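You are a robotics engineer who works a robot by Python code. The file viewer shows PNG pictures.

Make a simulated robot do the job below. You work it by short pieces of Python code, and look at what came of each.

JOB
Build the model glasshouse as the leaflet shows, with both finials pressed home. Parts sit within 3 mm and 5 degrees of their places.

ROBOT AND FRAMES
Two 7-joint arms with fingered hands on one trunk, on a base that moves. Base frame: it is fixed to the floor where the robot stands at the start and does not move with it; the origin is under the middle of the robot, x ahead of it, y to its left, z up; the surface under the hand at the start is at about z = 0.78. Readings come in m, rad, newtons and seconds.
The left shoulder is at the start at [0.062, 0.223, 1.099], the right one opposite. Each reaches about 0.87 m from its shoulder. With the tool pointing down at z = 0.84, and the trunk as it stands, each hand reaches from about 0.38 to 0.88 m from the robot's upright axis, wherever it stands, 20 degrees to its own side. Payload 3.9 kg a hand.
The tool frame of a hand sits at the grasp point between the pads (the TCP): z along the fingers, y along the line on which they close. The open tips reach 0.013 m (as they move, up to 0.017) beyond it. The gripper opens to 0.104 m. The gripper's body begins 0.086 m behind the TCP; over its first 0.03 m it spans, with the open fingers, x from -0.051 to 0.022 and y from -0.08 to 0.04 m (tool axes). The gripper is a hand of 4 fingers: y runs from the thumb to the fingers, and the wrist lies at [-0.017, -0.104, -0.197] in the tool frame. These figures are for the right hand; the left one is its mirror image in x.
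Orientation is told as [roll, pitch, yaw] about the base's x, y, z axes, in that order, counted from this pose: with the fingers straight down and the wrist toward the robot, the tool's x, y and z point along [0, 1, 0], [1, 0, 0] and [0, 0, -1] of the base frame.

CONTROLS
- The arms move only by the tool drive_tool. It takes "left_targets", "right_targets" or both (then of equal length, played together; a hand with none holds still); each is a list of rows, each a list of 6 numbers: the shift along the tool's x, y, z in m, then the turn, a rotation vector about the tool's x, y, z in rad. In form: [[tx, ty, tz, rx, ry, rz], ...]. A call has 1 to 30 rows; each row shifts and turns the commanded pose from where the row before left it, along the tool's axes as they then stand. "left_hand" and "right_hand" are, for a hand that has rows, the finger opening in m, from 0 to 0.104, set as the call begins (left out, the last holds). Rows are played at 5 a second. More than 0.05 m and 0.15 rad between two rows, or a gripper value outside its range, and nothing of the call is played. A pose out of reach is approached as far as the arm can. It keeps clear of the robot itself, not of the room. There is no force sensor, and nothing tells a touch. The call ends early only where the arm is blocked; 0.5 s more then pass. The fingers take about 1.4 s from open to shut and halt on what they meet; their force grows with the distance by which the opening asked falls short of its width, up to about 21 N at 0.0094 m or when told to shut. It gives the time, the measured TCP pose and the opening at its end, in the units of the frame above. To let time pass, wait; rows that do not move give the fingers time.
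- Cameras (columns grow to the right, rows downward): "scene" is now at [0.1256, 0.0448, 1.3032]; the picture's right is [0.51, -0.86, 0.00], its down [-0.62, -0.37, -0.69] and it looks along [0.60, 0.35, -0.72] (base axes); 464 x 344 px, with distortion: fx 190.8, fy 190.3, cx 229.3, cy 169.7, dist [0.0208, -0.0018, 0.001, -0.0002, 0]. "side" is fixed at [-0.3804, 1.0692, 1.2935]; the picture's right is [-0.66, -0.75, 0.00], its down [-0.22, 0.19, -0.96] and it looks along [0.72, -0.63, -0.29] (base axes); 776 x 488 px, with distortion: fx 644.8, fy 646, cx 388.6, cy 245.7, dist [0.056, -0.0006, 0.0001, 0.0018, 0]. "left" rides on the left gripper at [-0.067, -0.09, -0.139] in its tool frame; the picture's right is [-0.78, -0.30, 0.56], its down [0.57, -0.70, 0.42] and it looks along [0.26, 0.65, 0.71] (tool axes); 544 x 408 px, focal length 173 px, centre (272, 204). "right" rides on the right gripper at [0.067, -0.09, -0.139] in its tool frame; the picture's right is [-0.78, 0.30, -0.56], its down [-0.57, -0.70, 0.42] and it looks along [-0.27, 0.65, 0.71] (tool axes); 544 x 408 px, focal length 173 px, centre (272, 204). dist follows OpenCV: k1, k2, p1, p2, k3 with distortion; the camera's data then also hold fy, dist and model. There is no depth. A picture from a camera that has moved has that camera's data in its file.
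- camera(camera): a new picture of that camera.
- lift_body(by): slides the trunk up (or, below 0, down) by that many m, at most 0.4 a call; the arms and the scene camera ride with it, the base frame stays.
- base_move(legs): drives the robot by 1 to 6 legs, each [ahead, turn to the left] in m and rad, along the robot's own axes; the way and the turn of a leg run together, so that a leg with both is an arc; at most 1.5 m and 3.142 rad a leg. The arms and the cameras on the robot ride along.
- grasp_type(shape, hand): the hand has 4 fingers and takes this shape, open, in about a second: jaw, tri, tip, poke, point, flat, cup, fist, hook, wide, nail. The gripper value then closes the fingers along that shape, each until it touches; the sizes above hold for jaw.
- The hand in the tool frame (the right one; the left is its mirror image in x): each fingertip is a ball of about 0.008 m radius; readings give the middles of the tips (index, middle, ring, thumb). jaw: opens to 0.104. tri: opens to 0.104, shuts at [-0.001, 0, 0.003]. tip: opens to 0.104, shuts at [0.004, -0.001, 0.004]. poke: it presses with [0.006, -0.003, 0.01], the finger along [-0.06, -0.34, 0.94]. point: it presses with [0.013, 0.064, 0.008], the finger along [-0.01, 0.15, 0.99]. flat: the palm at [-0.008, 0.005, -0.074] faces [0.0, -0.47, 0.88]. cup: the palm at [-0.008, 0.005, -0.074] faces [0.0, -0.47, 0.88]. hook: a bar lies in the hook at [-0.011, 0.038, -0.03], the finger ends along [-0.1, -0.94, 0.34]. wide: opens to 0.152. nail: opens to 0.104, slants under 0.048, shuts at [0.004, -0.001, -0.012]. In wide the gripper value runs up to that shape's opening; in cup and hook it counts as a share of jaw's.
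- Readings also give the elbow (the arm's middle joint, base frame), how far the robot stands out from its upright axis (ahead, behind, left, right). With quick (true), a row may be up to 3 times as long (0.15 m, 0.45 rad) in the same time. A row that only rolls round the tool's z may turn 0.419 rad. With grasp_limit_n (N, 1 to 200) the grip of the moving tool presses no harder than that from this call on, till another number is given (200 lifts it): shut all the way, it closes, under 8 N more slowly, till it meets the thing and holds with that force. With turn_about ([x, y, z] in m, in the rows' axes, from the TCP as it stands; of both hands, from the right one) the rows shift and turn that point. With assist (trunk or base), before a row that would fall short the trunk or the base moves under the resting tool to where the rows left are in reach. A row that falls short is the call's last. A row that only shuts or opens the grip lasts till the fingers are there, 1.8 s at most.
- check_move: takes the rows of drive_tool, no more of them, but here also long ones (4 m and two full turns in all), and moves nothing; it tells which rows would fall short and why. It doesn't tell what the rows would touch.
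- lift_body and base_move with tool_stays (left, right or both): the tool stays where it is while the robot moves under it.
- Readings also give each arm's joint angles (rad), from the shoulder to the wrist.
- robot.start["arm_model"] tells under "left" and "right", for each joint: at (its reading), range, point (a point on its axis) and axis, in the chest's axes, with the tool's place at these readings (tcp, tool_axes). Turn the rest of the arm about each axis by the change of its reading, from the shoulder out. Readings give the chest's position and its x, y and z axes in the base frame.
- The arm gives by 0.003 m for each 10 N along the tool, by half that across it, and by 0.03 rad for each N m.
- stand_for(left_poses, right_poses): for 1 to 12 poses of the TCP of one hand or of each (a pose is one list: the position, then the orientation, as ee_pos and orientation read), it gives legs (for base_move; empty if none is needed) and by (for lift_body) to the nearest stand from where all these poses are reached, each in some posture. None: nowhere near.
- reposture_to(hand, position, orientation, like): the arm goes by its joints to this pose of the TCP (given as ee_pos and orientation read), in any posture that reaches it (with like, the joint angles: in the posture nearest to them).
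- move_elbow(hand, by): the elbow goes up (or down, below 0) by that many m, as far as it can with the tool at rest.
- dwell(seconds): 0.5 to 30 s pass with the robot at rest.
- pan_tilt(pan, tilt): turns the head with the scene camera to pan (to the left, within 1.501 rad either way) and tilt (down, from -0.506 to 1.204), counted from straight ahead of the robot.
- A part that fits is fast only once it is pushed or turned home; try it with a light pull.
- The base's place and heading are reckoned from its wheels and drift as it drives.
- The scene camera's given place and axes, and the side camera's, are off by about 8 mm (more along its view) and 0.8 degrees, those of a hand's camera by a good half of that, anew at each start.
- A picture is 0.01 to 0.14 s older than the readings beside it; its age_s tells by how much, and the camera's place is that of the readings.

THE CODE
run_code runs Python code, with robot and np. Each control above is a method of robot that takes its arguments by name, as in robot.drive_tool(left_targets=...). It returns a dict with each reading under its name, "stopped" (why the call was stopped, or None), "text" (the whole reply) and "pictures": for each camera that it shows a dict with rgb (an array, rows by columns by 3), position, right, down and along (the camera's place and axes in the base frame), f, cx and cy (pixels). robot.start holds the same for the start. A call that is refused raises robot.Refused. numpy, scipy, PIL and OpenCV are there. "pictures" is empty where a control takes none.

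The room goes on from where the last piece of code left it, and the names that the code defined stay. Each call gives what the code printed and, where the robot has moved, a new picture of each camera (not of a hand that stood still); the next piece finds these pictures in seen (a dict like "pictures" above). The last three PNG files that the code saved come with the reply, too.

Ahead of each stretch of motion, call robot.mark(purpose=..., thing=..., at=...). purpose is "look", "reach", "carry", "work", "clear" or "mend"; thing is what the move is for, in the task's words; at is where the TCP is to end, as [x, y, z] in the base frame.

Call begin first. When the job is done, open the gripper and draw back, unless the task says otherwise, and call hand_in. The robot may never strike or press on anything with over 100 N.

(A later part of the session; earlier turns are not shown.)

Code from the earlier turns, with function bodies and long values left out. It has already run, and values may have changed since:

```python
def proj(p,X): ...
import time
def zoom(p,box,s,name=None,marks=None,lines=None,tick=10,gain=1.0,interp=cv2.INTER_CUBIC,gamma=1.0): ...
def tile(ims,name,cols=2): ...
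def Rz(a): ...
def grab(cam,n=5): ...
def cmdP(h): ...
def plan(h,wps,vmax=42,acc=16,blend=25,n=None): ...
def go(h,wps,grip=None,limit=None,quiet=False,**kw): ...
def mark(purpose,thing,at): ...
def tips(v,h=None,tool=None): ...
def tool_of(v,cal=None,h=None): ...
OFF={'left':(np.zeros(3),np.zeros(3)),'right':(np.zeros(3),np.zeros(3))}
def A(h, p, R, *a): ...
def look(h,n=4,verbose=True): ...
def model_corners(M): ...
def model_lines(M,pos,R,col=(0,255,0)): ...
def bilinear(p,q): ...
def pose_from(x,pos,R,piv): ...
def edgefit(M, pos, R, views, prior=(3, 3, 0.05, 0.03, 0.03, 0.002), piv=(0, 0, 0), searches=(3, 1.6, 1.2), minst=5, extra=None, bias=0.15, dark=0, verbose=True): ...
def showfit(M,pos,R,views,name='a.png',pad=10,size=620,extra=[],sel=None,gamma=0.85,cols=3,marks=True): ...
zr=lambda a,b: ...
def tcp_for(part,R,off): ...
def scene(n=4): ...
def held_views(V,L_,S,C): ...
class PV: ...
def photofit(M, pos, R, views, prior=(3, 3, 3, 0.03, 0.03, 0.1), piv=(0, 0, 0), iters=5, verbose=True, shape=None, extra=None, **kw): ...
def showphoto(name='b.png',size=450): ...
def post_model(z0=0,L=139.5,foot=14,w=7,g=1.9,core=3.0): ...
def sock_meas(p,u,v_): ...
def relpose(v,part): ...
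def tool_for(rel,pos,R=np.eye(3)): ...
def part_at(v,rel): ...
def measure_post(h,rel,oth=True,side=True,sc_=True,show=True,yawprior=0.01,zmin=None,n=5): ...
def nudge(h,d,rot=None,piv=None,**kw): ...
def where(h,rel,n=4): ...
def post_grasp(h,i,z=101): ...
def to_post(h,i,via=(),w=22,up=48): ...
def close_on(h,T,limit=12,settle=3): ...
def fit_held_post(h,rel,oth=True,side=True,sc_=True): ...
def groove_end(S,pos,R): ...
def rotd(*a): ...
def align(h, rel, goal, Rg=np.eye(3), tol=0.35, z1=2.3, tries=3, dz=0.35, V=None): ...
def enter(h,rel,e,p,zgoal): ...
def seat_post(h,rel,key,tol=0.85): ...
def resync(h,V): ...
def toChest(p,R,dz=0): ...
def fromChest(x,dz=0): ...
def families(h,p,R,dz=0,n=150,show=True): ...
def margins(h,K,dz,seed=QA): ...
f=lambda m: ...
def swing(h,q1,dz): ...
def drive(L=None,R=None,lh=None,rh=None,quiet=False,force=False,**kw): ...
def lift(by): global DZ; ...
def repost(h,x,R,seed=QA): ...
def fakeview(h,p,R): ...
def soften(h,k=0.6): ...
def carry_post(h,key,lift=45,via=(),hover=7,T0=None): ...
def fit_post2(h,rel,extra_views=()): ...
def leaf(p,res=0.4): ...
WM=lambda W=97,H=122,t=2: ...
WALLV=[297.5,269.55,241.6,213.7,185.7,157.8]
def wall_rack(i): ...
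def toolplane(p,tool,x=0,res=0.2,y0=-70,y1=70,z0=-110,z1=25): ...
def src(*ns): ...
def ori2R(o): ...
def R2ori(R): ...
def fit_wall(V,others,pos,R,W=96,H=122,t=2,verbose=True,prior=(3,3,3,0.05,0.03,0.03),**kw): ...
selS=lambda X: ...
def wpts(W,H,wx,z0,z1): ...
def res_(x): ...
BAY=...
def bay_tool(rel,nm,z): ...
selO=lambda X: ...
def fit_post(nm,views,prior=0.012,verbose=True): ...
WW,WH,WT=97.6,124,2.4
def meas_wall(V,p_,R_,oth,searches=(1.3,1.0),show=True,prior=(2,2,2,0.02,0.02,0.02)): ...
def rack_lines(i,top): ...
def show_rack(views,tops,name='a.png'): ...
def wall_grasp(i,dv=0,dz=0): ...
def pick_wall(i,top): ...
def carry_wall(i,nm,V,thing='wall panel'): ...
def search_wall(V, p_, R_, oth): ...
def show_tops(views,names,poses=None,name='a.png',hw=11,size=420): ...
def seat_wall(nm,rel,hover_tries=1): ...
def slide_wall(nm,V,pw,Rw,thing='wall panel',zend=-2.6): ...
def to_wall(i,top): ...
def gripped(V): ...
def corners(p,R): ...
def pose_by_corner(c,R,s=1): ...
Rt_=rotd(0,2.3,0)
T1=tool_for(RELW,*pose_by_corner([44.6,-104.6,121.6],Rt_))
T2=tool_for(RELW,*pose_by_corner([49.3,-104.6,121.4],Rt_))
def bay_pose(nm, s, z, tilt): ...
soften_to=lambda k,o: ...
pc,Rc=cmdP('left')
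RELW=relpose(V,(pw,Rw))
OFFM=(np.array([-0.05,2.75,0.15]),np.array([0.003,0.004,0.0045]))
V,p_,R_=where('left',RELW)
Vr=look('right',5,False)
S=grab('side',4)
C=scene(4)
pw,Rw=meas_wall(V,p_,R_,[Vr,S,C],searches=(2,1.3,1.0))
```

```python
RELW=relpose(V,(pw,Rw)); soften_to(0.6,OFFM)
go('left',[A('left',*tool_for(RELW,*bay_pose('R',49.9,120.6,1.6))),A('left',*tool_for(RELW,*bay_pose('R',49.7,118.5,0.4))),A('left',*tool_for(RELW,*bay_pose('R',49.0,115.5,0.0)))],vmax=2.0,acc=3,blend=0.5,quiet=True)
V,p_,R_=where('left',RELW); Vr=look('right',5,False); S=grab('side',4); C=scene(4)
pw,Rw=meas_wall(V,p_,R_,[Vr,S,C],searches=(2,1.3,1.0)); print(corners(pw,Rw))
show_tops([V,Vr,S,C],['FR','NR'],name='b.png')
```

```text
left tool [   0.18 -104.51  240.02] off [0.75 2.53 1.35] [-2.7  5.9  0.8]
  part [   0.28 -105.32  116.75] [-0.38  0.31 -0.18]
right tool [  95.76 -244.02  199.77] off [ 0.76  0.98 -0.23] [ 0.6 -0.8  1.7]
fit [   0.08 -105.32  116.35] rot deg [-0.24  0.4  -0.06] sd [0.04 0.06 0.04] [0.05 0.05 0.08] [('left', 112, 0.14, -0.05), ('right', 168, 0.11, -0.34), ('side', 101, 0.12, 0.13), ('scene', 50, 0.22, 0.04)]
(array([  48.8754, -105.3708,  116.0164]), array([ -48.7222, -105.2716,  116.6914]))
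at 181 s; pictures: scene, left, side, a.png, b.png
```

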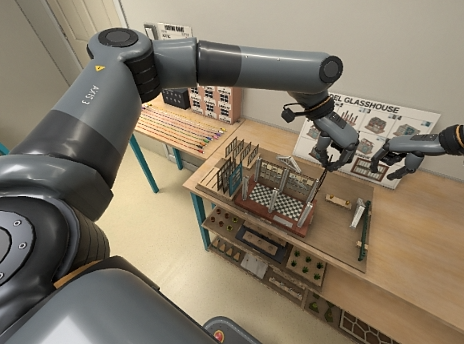

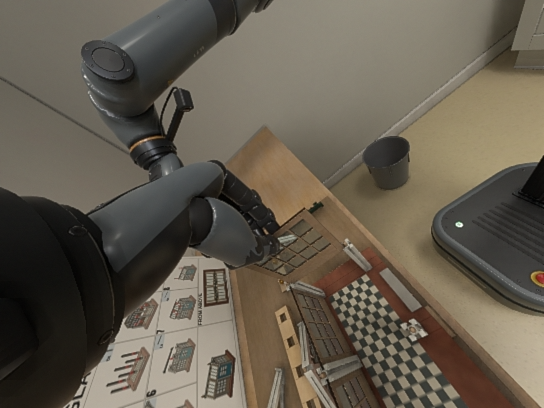

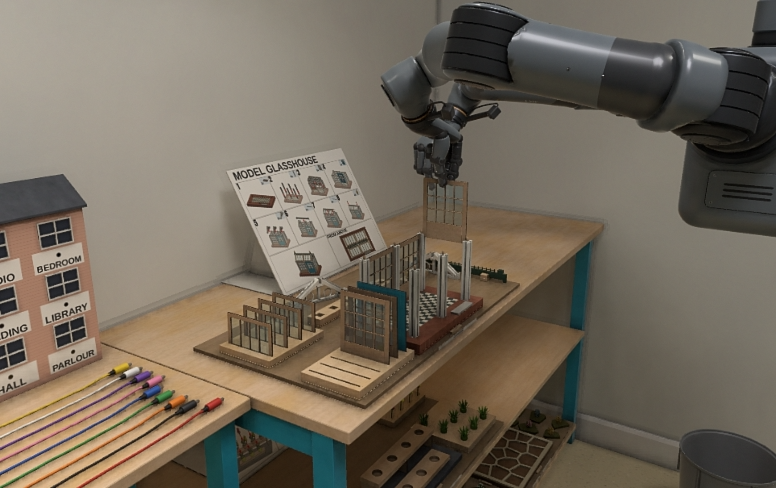

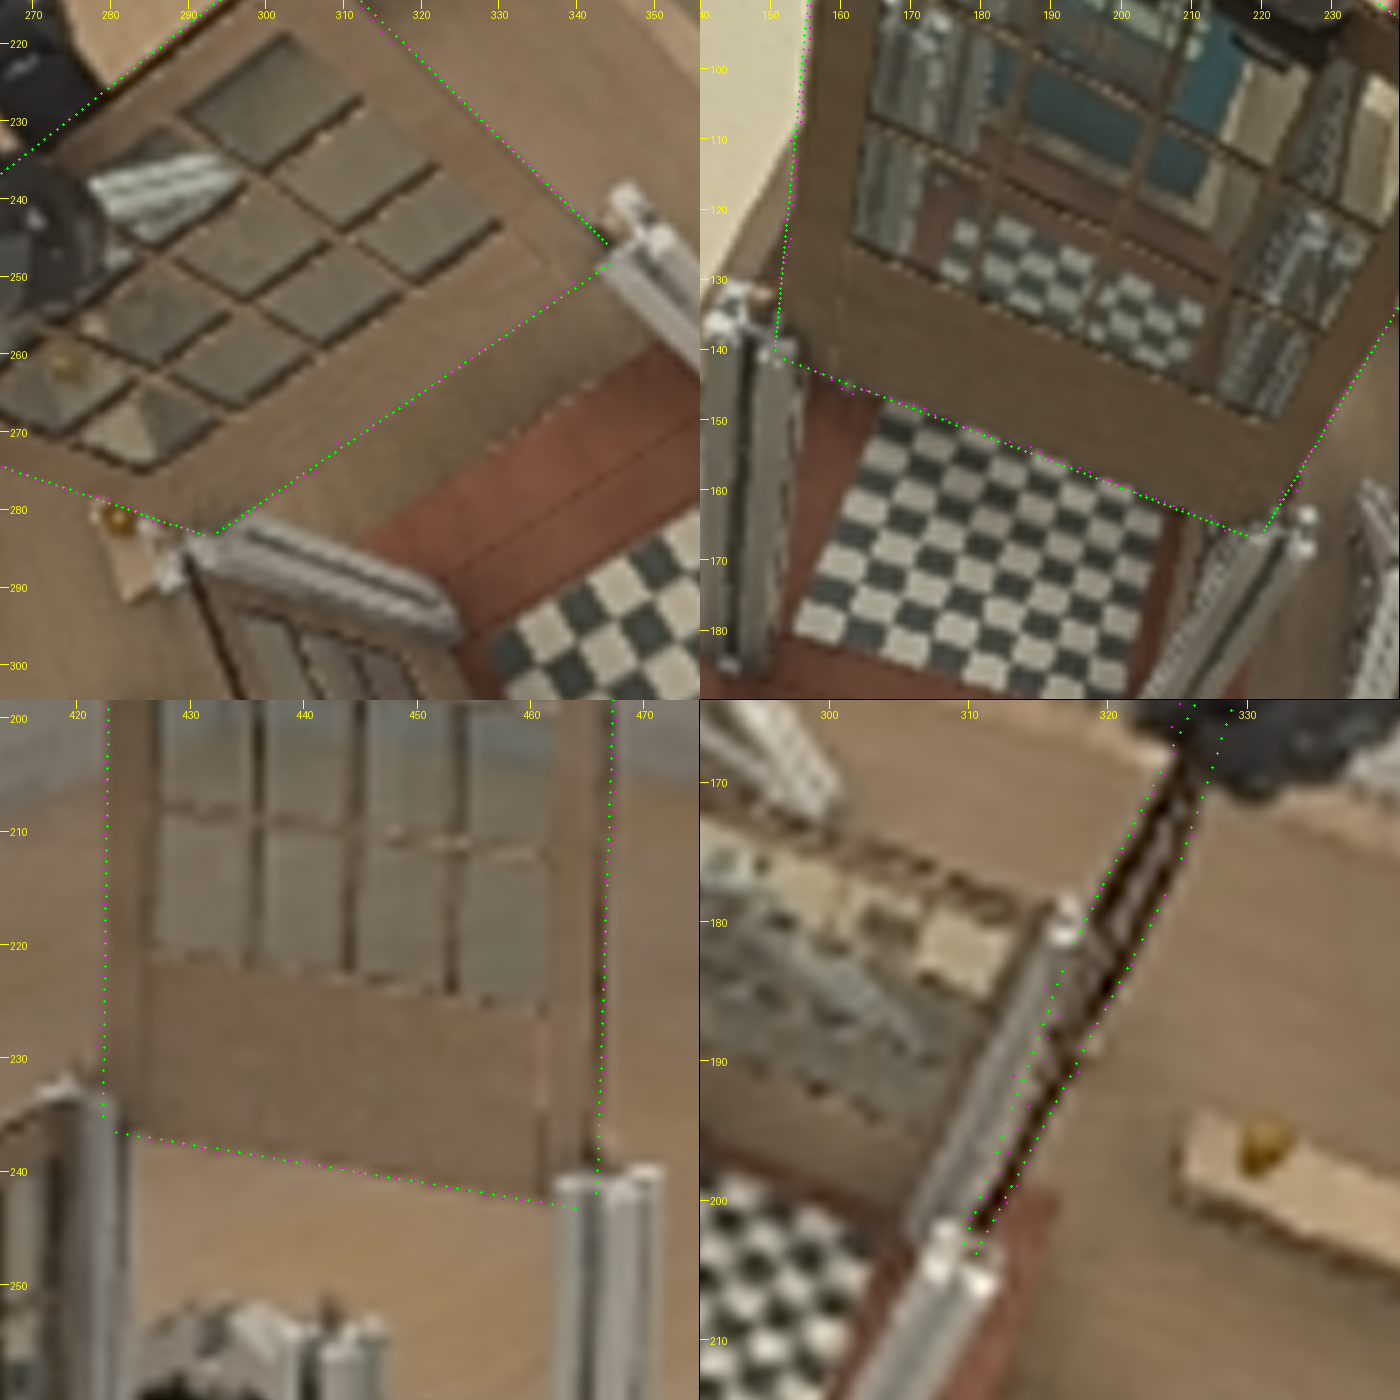

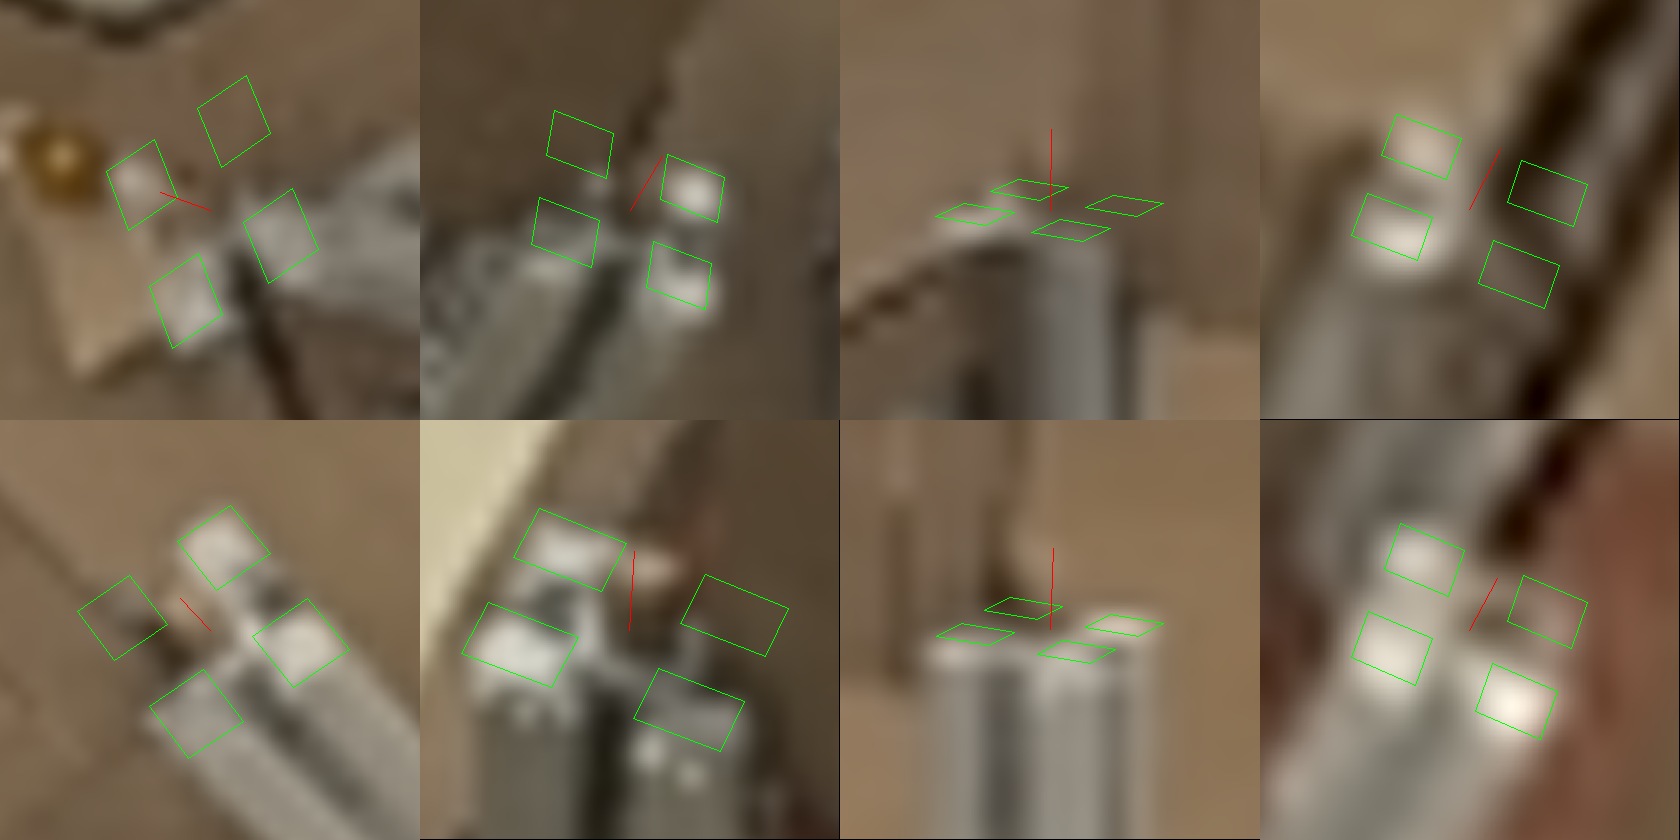

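```python
RELW=relpose(V,(pw,Rw)); OFF['left']=(np.array([0.3,2.4,0.3]),np.array([0.001,0.003,0.003])); OFFM=OFF['left']
mark('work','wall panel',bay_tool(RELW,'R',0)[0])
go('left',[A('left',*bay_tool(RELW,'R',110))],vmax=2.0,acc=3,quiet=True)
V,p_,R_=where('left',RELW); Vr=look('right',5,False); S=grab('side',4)
pw,Rw=meas_wall(V,p_,R_,[Vr,S],searches=(2,1.3,1.0)); print(corners(pw,Rw))
def slide_wall(nm,V,pw,Rw,thing='wall panel',zend=-2.6):
    rel=relpose(V,(pw,Rw)); OFF['left']=tuple(0.5*a+0.5*b for a,b in zip(OFF['left'],OFFM))
    mark('work',thing,bay_tool(rel,nm,0)[0])
    go('left',[A('left',*bay_tool(rel,nm,pw[2]-6),4),A('left',*bay_tool(rel,nm,7),14),A('left',*bay_tool(rel,nm,zend),3)],blend=0,quiet=True)
    V,p_,R_=where('left',rel); print(V['read']['left_fingertips'])
    (u_,v_),yw=BAY[nm]
    zoom(V,(210,170,390,320),6,'b.png',gamma=0.8,lines=model_lines(WM(WW,WH,WT),np.array([u_,v_,-1.5]),rotd(0,0,yw)))
    return V,p_,R_
if max(c[2] for c in corners(pw,Rw))<112:
    V,p_,R_=slide_wall('R',V,pw,Rw)
    S=grab('side',4); show_rack([S,V],{3:-7,4:2.6,5:2.6})
```

```text
left tool [  -0.79 -103.02  234.16] off [0.32 3.72 0.8 ] [1.4 1.7 2.6]
  part [   0.12 -103.26  110.5 ] [ 0.02 -0.08 -0.02]
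right tool [  95.82 -244.23  199.8 ] off [ 0.82  0.77 -0.2 ] [ 0.6 -0.8  1.7]
fit [   0.4  -104.88  110.52] rot deg [-0.76 -0.12 -0.33] sd [0.05 0.06 0.05] [0.06 0.05 0.09] [('left', 101, 0.18, 0.03), ('right', 157, 0.14, -0.24), ('side', 98, 0.14, 0.11)]
(array([  49.2005, -105.1585,  110.6219]), array([ -48.3976, -104.5944,  110.4144]))
left tool [  -0.45 -104.96  122.55] off [0.86 2.52 2.04] [1.2 3.9 3.1]
  part [   0.29 -105.16   -1.11] [0.   0.09 0.02]
[[-0.0068, 0.0075, 0.0038], [0.0113, 0.0059, 0.0037], [0.0299, -0.0048, -0.0639], [0.0014, -0.0082, 0.0025]]
at 185 s; pictures: scene, left, side, b.png, a.png
```

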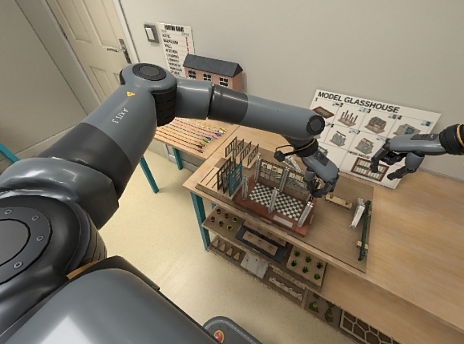

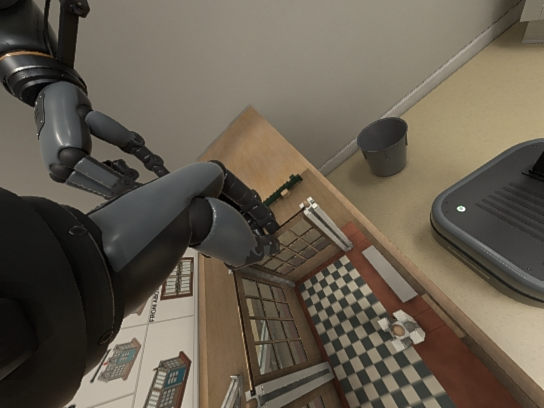

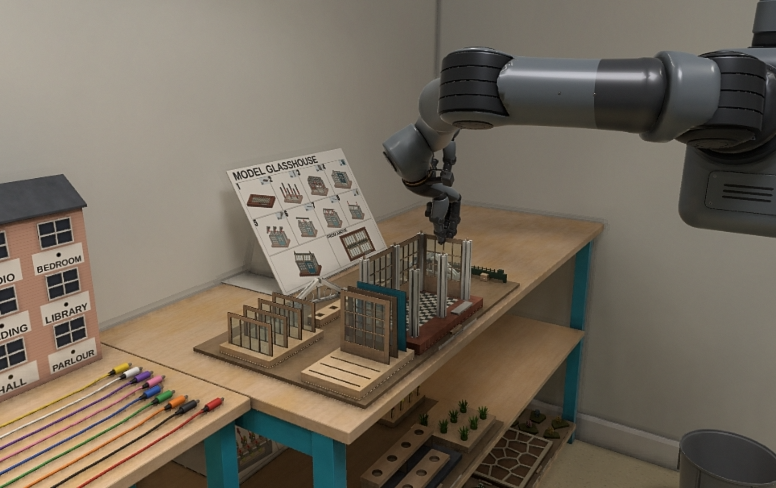

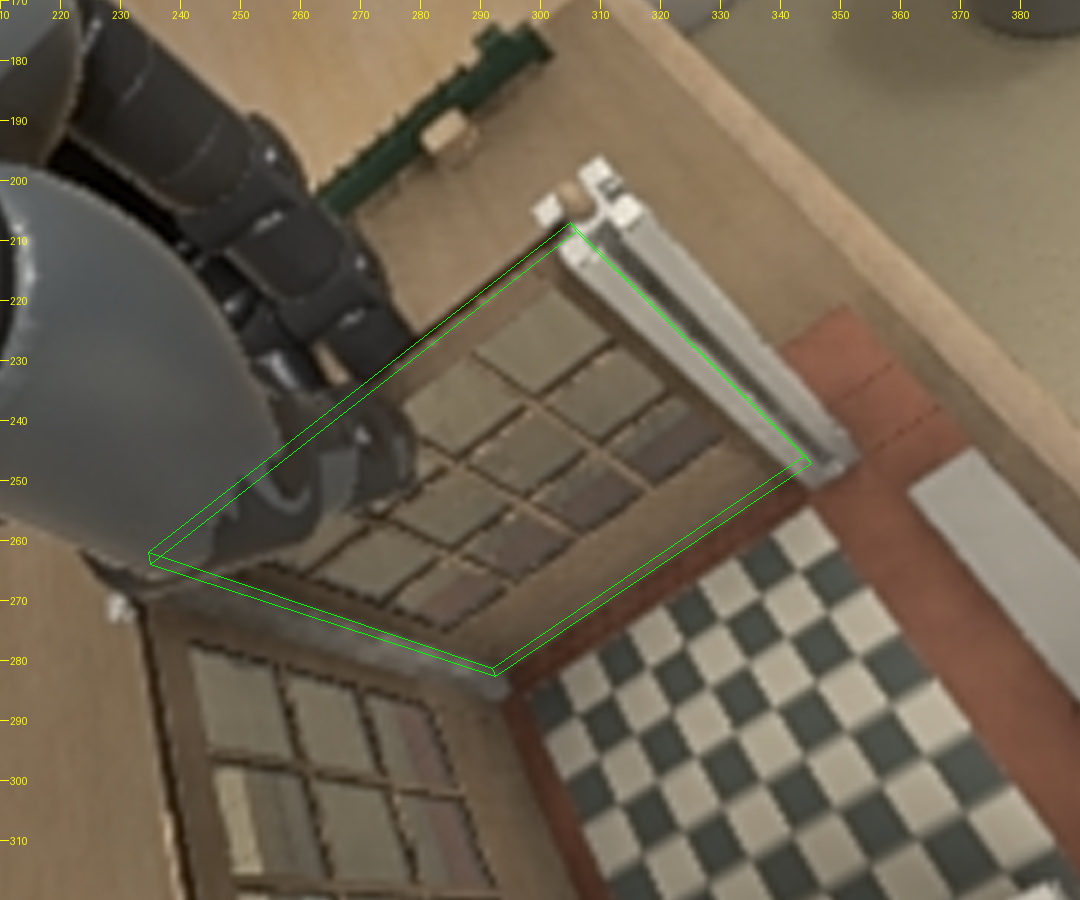

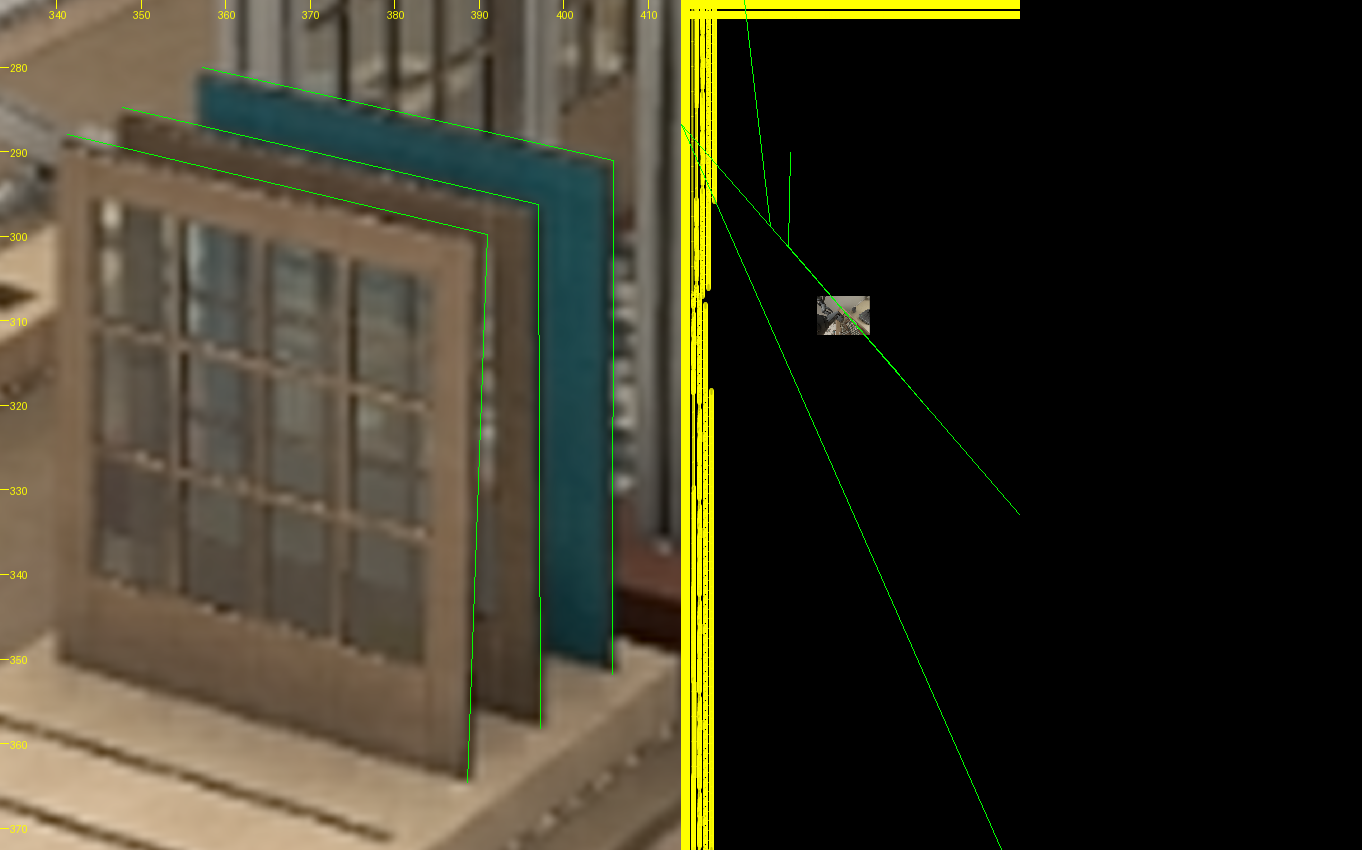

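```python
def to_wall(i,top):
    pc,Rc=cmdP('left'); OFF['left']=(np.array([-0.7,1.3,-0.4]),np.array([-0.0005,-0.001,0.001]))
    Tg=wall_grasp(i,top+3.5,17); thing='wall panel' if i<5 else 'door'
    mark('clear','wall panel',pc+[0,0,20])
    up=plan('left',[(pc+[0,0,14],Rc,8),(pc+[0,0,52],Rc),A('left',Tg[0]+[0,0,52],Tg[1]),A('left',*Tg,14)],blend=[0,22,20])
    mark('reach',thing,wall_grasp(i)[0])
    drive(L=[[0.]*6]*2+up,lh=11,quiet=True)
    return look('left',5)
V=to_wall(3,-6); tp=tips(V); print(np.round(tp,1))
assert abs(tp[:2,1].mean()-(WALLV[3]-15.3))<2.5
C=scene(5); S=grab('side',4); Vr=look('right',4,False)
T_=tool_of(V)
tile([toolplane(C,T_,x=0),toolplane(S,T_,x=-15)],'a.png',2)
```

```text
left n 55 rms 0.10 dv [ 0.5  0.8 -1.5 -0.2 -1.2 -0.7]
left tool [-19.98 213.98 120.41] off [-0.08  3.68  1.81] [-3.   2.9  0.6]
[[-28.5 200.1 116.7]
 [ -9.5 199.7 117. ]
 [ 10.3 221.5 174.3]
 [-19.6 228.  116.9]]
right tool [  95.84 -244.03  199.8 ] off [ 0.84  0.97 -0.2 ] [ 0.1 -0.8  1.5]
at 190 s; pictures: scene, left, side, a.png
```

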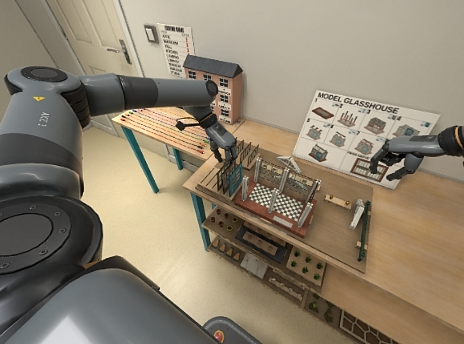

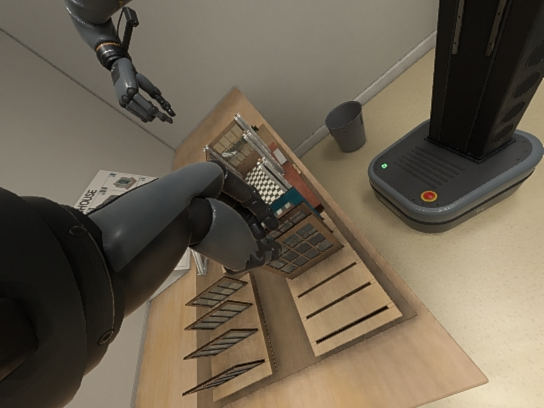

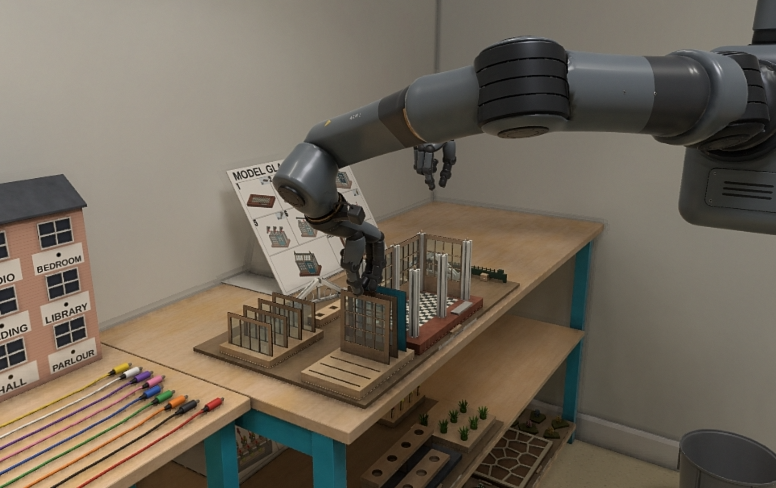

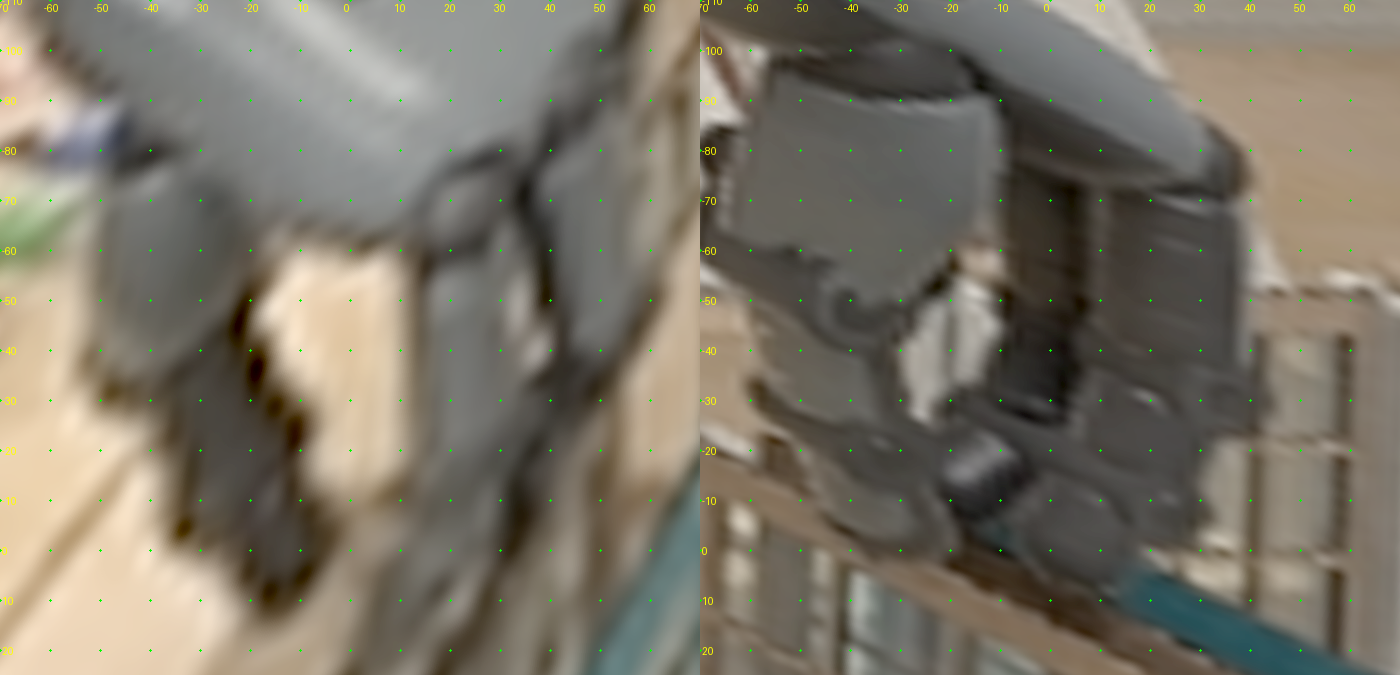

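```python
OFF['left']=(np.array([-0.3,2.8,0.9]),np.array([-0.001,0.001,0.001]))
V=pick_wall(3,-6); assert gripped(V)
def carry_wall(i,nm,V,off,thing='wall panel',zh=134):
    rel=relpose(V,(np.array([-20,WALLV[i],-19.5]),np.eye(3)))
    pc,Rc=cmdP('left'); OFF['left']=off
    # the panel tends to swing 2.5 deg toward the thumb once free of its slot
    piv=rel[0]+rel[1]@[0,0,WH-8]; Rn=rel[1]@rotd(2.4,0,0); rel=(piv-Rn@[0,0,WH-8],Rn)
    Tb=tool_for(rel,*bay_pose(nm,48.5,zh,2.0)); mark('carry',thing,bay_tool(rel,nm,0)[0])
    go('left',[(pc+[0,0,16],Rc,6),(pc+[0,0,168],Rc,36),A('left',Tb[0]+[0,0,14],Tb[1],36),A('left',*Tb,12)],blend=[0,20,10],quiet=True)
    V,p_,R_=where('left',rel,6); print(V['read']['left_fingertips']); return V,p_,R_
OFFM=(np.array([-0.3,2.2,0.3]),np.array([0.001,0.003,0.002]))
V,p_,R_=carry_wall(3,'L',V,OFFM)
Vr=look('right',5,False); S=grab('side',4); C=scene(4)
pw,Rw=search_wall(V,p_,R_,[Vr,S,C]); print(corners(pw,Rw))
show_tops([V,Vr,S,C],['FL','NL'],name='b.png')
```

```text
grip 0.0021 [[-0.0069, 0.0072, 0.0029], [0.011, 0.006, 0.0043], [0.0303, -0.0067, -0.0587], [0.0001, -0.0086, 0.0021]]
left n 51 rms 0.10 dv [ 0.5  0.4 -2.   0.6  0.2  0.4]
left tool [-21.43 215.88 101.95] off [-1.34  3.68  1.5 ] [-3.3  5.6  0.8]
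left tool [ -0.43 106.47 256.52] off [-3.2   1.47 -0.21] [ 3.2 -0.5  2.7]
  part [ -2.81 104.34 135.18] [0.13 1.8  0.04]
[[-0.0069, 0.0072, 0.0029], [0.011, 0.006, 0.0043], [0.0304, -0.0049, -0.0639], [0.0001, -0.0086, 0.0021]]
right tool [  95.65 -243.68  199.86] off [ 0.65  1.32 -0.14] [-0.1 -0.9  1.5]
score 214
fit [ -3.65 106.62 134.72] rot deg [ 0.03  2.2  -0.32] sd [0.07 0.08 0.06] [0.07 0.06 0.1 ] [('left', 114, 0.18, 0.07), ('right', 134, 0.1, 0.03), ('side', 121, 0.38, 0.14), ('scene', 48, 0.38, 0.09)]
(array([ 45.1107, 106.3545, 132.8445]), array([-52.4158, 106.8927, 136.5924]))
at 196 s; pictures: scene, left, side, a.png, b.png
```

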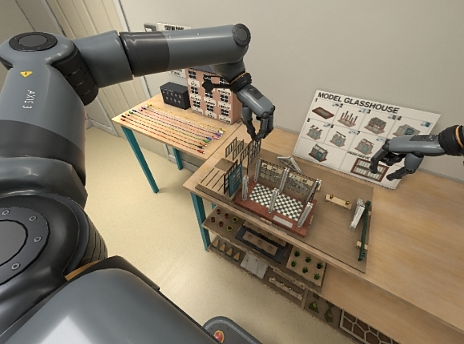

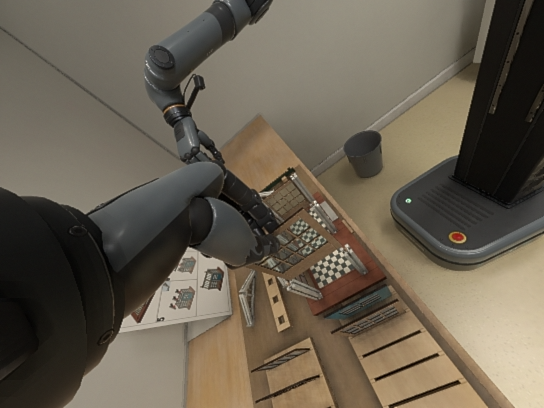

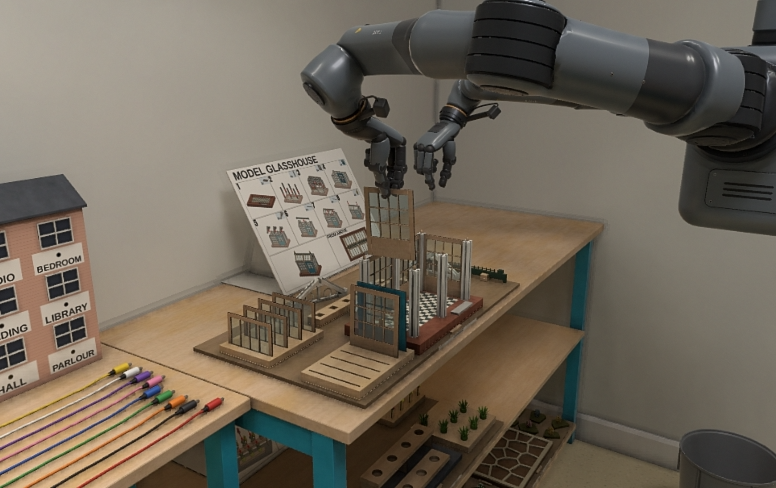

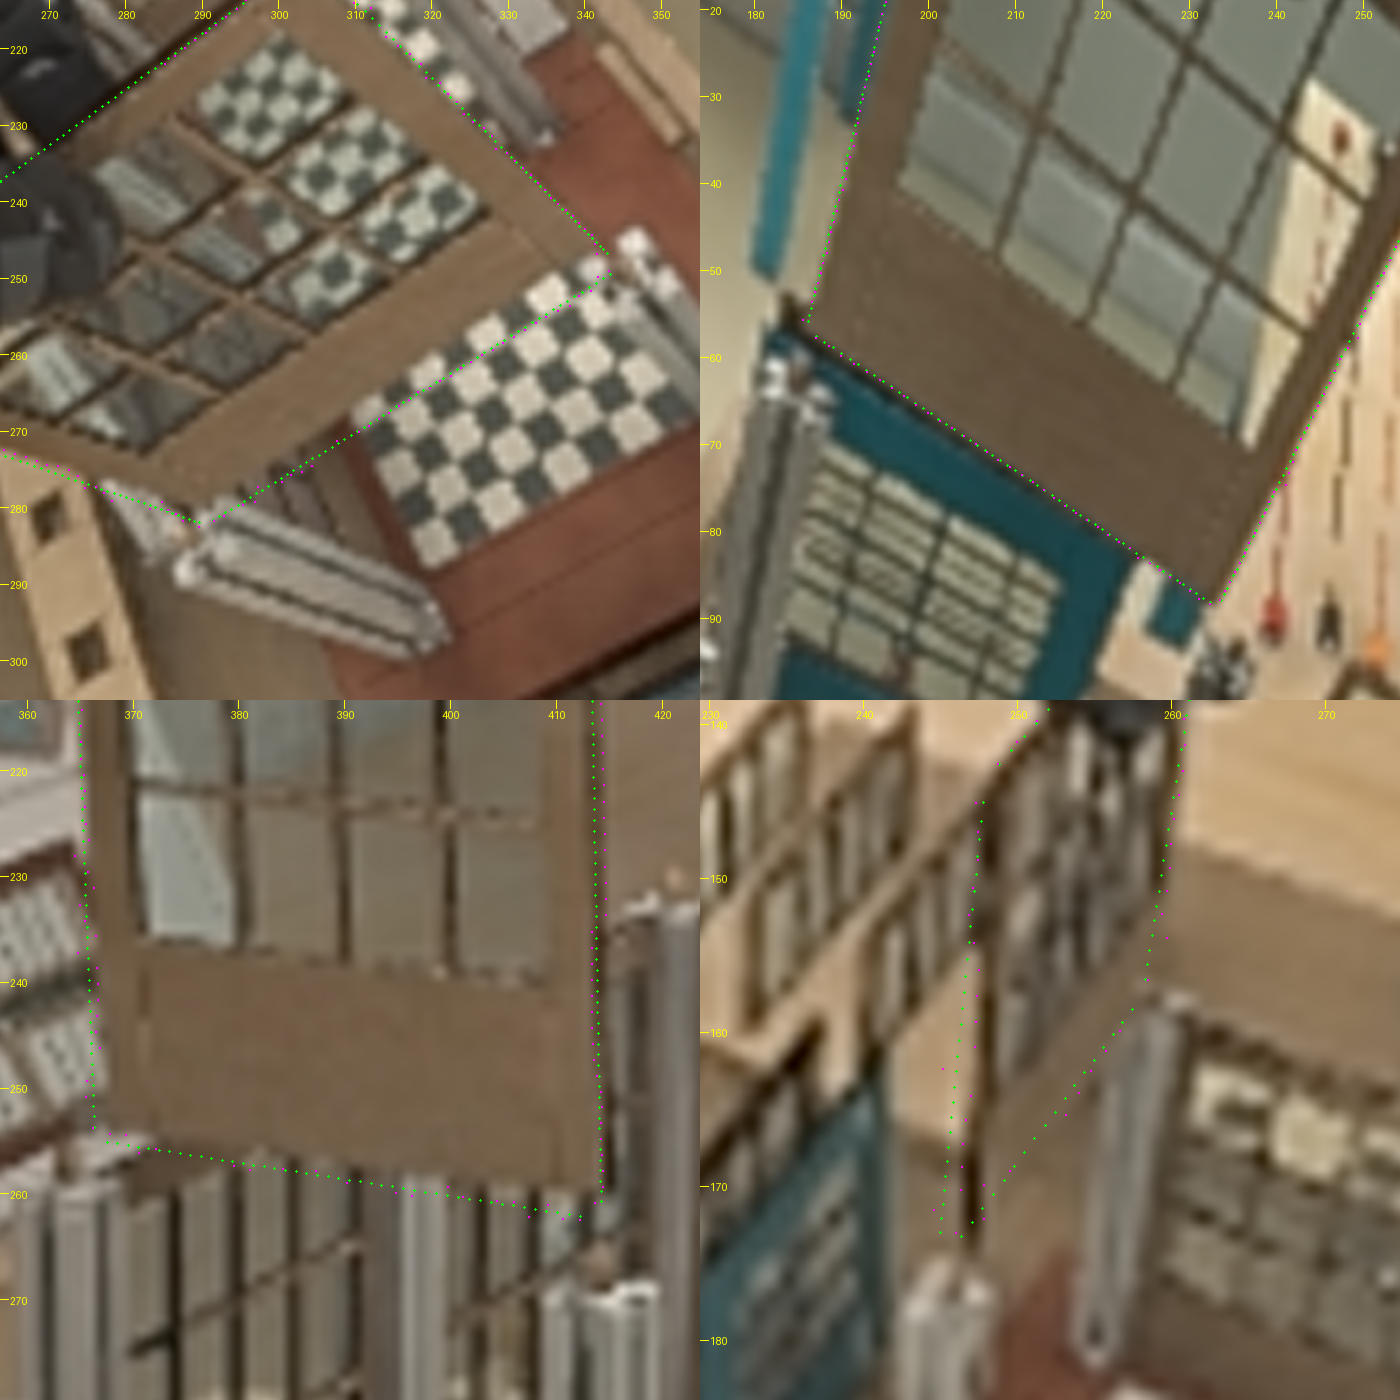

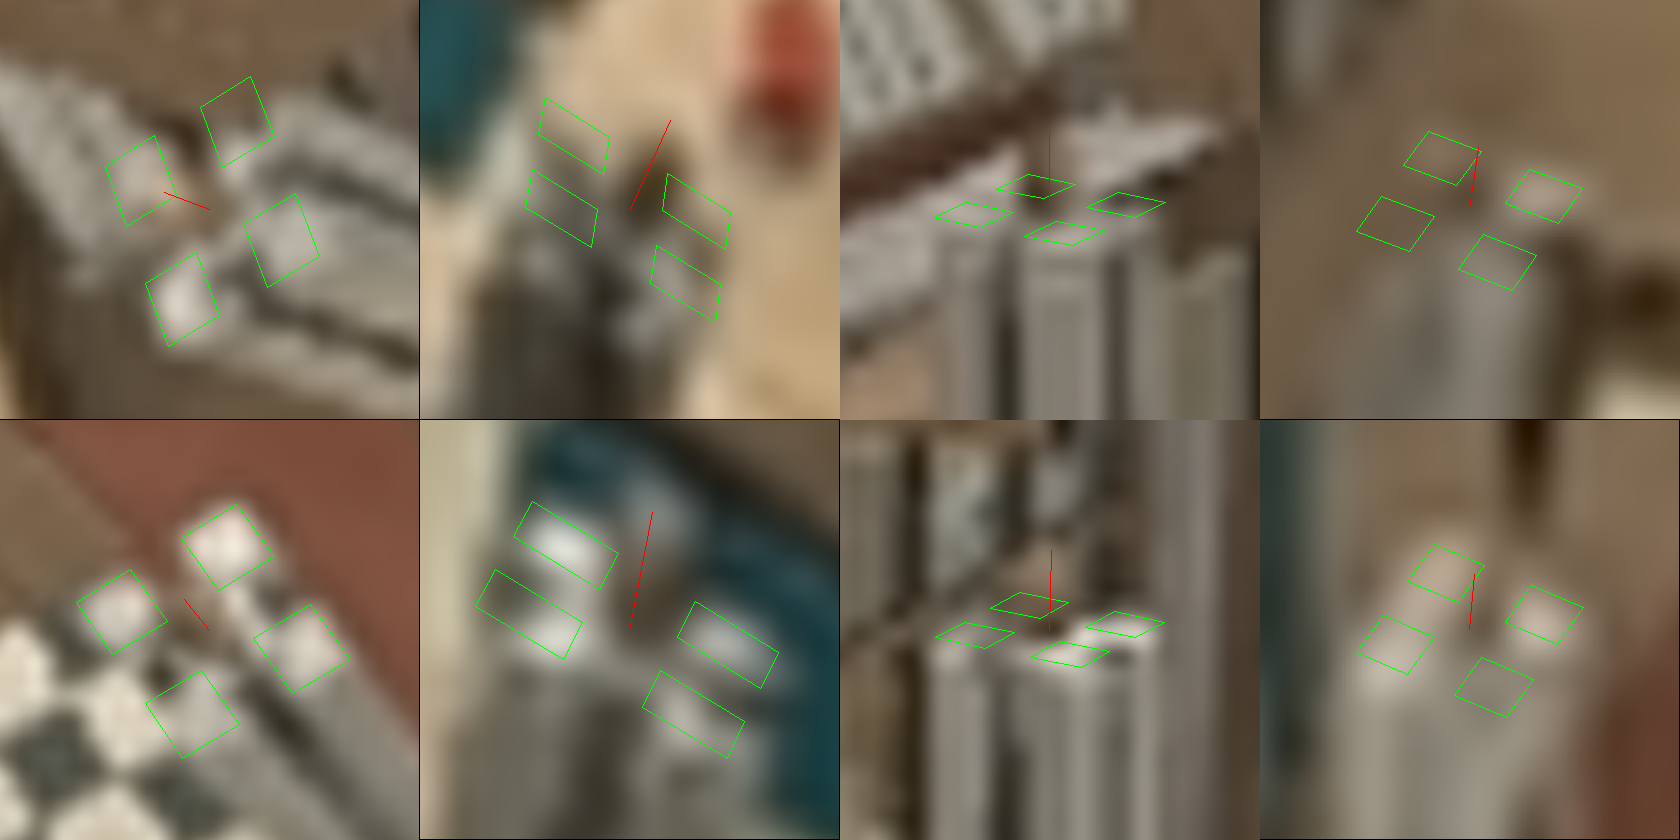

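```python
def search_wall(V,p_,R_,oth,txs=(-4.5,-3,-1.5,0,1.5,3),yws=(-4,0,4),tys=(-1.2,1.2)):
    res=[]; piv=p_+R_@[0,0,WH-8]; M=WM(WW,WH,WT)
    vs=[(V,lambda X:(X[:,2]<WH-25)|(np.abs(X[:,0])>25))]+[(o,selO,0.7 if o['cam']=='side' else 1) for o in oth]
    for tx in txs:
        for yw in yws:
          for ty in tys:
            Ri=R_@rotd(tx,ty,yw); pi=piv-Ri@[0,0,WH-8]
            p,Rr=edgefit(M,pi,Ri,vs,prior=(2,2,2,0.03,0.02,0.04),piv=(0,0,WH-8),searches=(2,1.3,1.0),bias=0.1,verbose=False)
            sc_=0
            for vw,X,q,n,sg,w in edgefit.D:
                if len(X): sc_+=(w*np.exp(-0.5*(((proj(vw,X@Rr.T+p)-q)*n).sum(1)/0.25)**2)).sum()
            res.append((sc_,p,Rr))
    res.sort(key=lambda a:-a[0]); print('scores',[(round(a[0]),np.round(a[1],1).tolist()) for a in res[:12:2]]); best=res[0]
    return meas_wall(V,best[1],best[2],oth)
t0=time.time(); pw,Rw=search_wall(V,p_,R_,[Vr,S,C]); print(corners(pw,Rw),time.time()-t0)
```

```text
scores [(218, [-3.6, 106.6, 134.7]), (209, [-3.6, 106.6, 134.9]), (208, [-3.6, 106.5, 134.9]), (208, [-3.6, 106.6, 134.9]), (206, [-3.9, 102.9, 135.9]), (206, [-3.9, 102.9, 135.8])]
fit [ -3.64 106.63 134.71] rot deg [ 0.02  2.2  -0.28] sd [0.07 0.08 0.06] [0.07 0.06 0.1 ] [('left', 112, 0.19, 0.07), ('right', 133, 0.1, 0.03), ('side', 121, 0.4, 0.14), ('scene', 47, 0.35, 0.1)]
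(array([ 45.119 , 106.3921, 132.8433]), array([-52.4081, 106.8676, 136.5836])) 23.352450132369995
at 196 s; pictures: a.png
```

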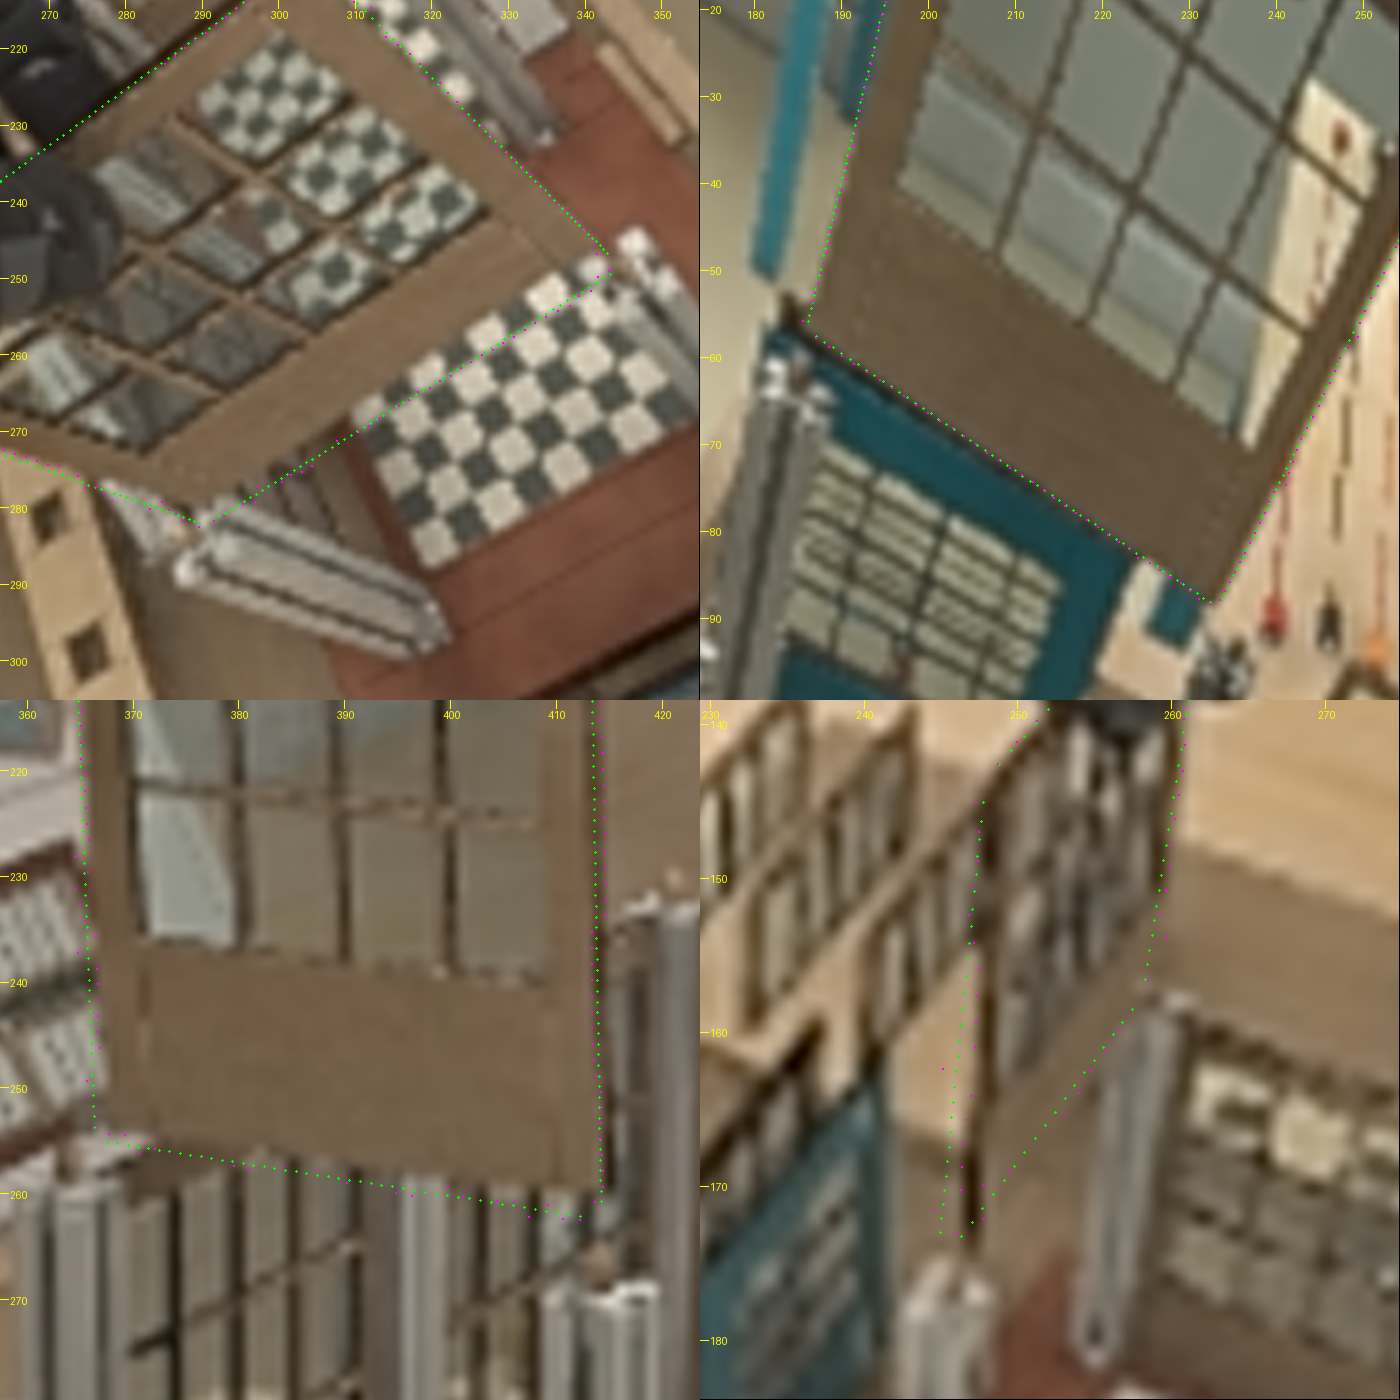

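```python
for dz_,dv_ in((3,-5),(2,-3),(4,-6)):
    Ri=Rw@rotd(np.degrees(dv_/120),0,0); pi=pw+[0,dv_,dz_]
    p2_,R2_=meas_wall(V,pi,Ri,[Vr,S,C],searches=(2,1.3,1.0),show=False)
M=WM(WW,WH,WT); showfit(M,p2_,R2_,[V,Vr,S,C],'a.png',size=800,cols=2)
```

```text
fit [ -3.85 102.91 135.62] rot deg [-2.04  2.49  0.49] sd [0.07 0.08 0.07] [0.06 0.06 0.11] [('left', 121, 0.19, -0.29), ('right', 135, 0.16, -0.25), ('side', 131, 0.22, 0.08), ('scene', 50, 0.27, -0.05)]
fit [ -3.85 102.91 135.62] rot deg [-2.04  2.5   0.5 ] sd [0.07 0.08 0.07] [0.06 0.06 0.11] [('left', 120, 0.18, -0.29), ('right', 135, 0.16, -0.25), ('side', 131, 0.22, 0.07), ('scene', 50, 0.27, -0.05)]
fit [ -3.93 102.89 135.87] rot deg [-1.41  2.76  1.1 ] sd [0.06 0.08 0.06] [0.06 0.05 0.1 ] [('left', 121, 0.15, -0.24), ('right', 135, 0.1, -0.26), ('side', 130, 0.15, -0.03), ('scene', 48, 0.25, 0.05)]
at 196 s; pictures: a.png
```

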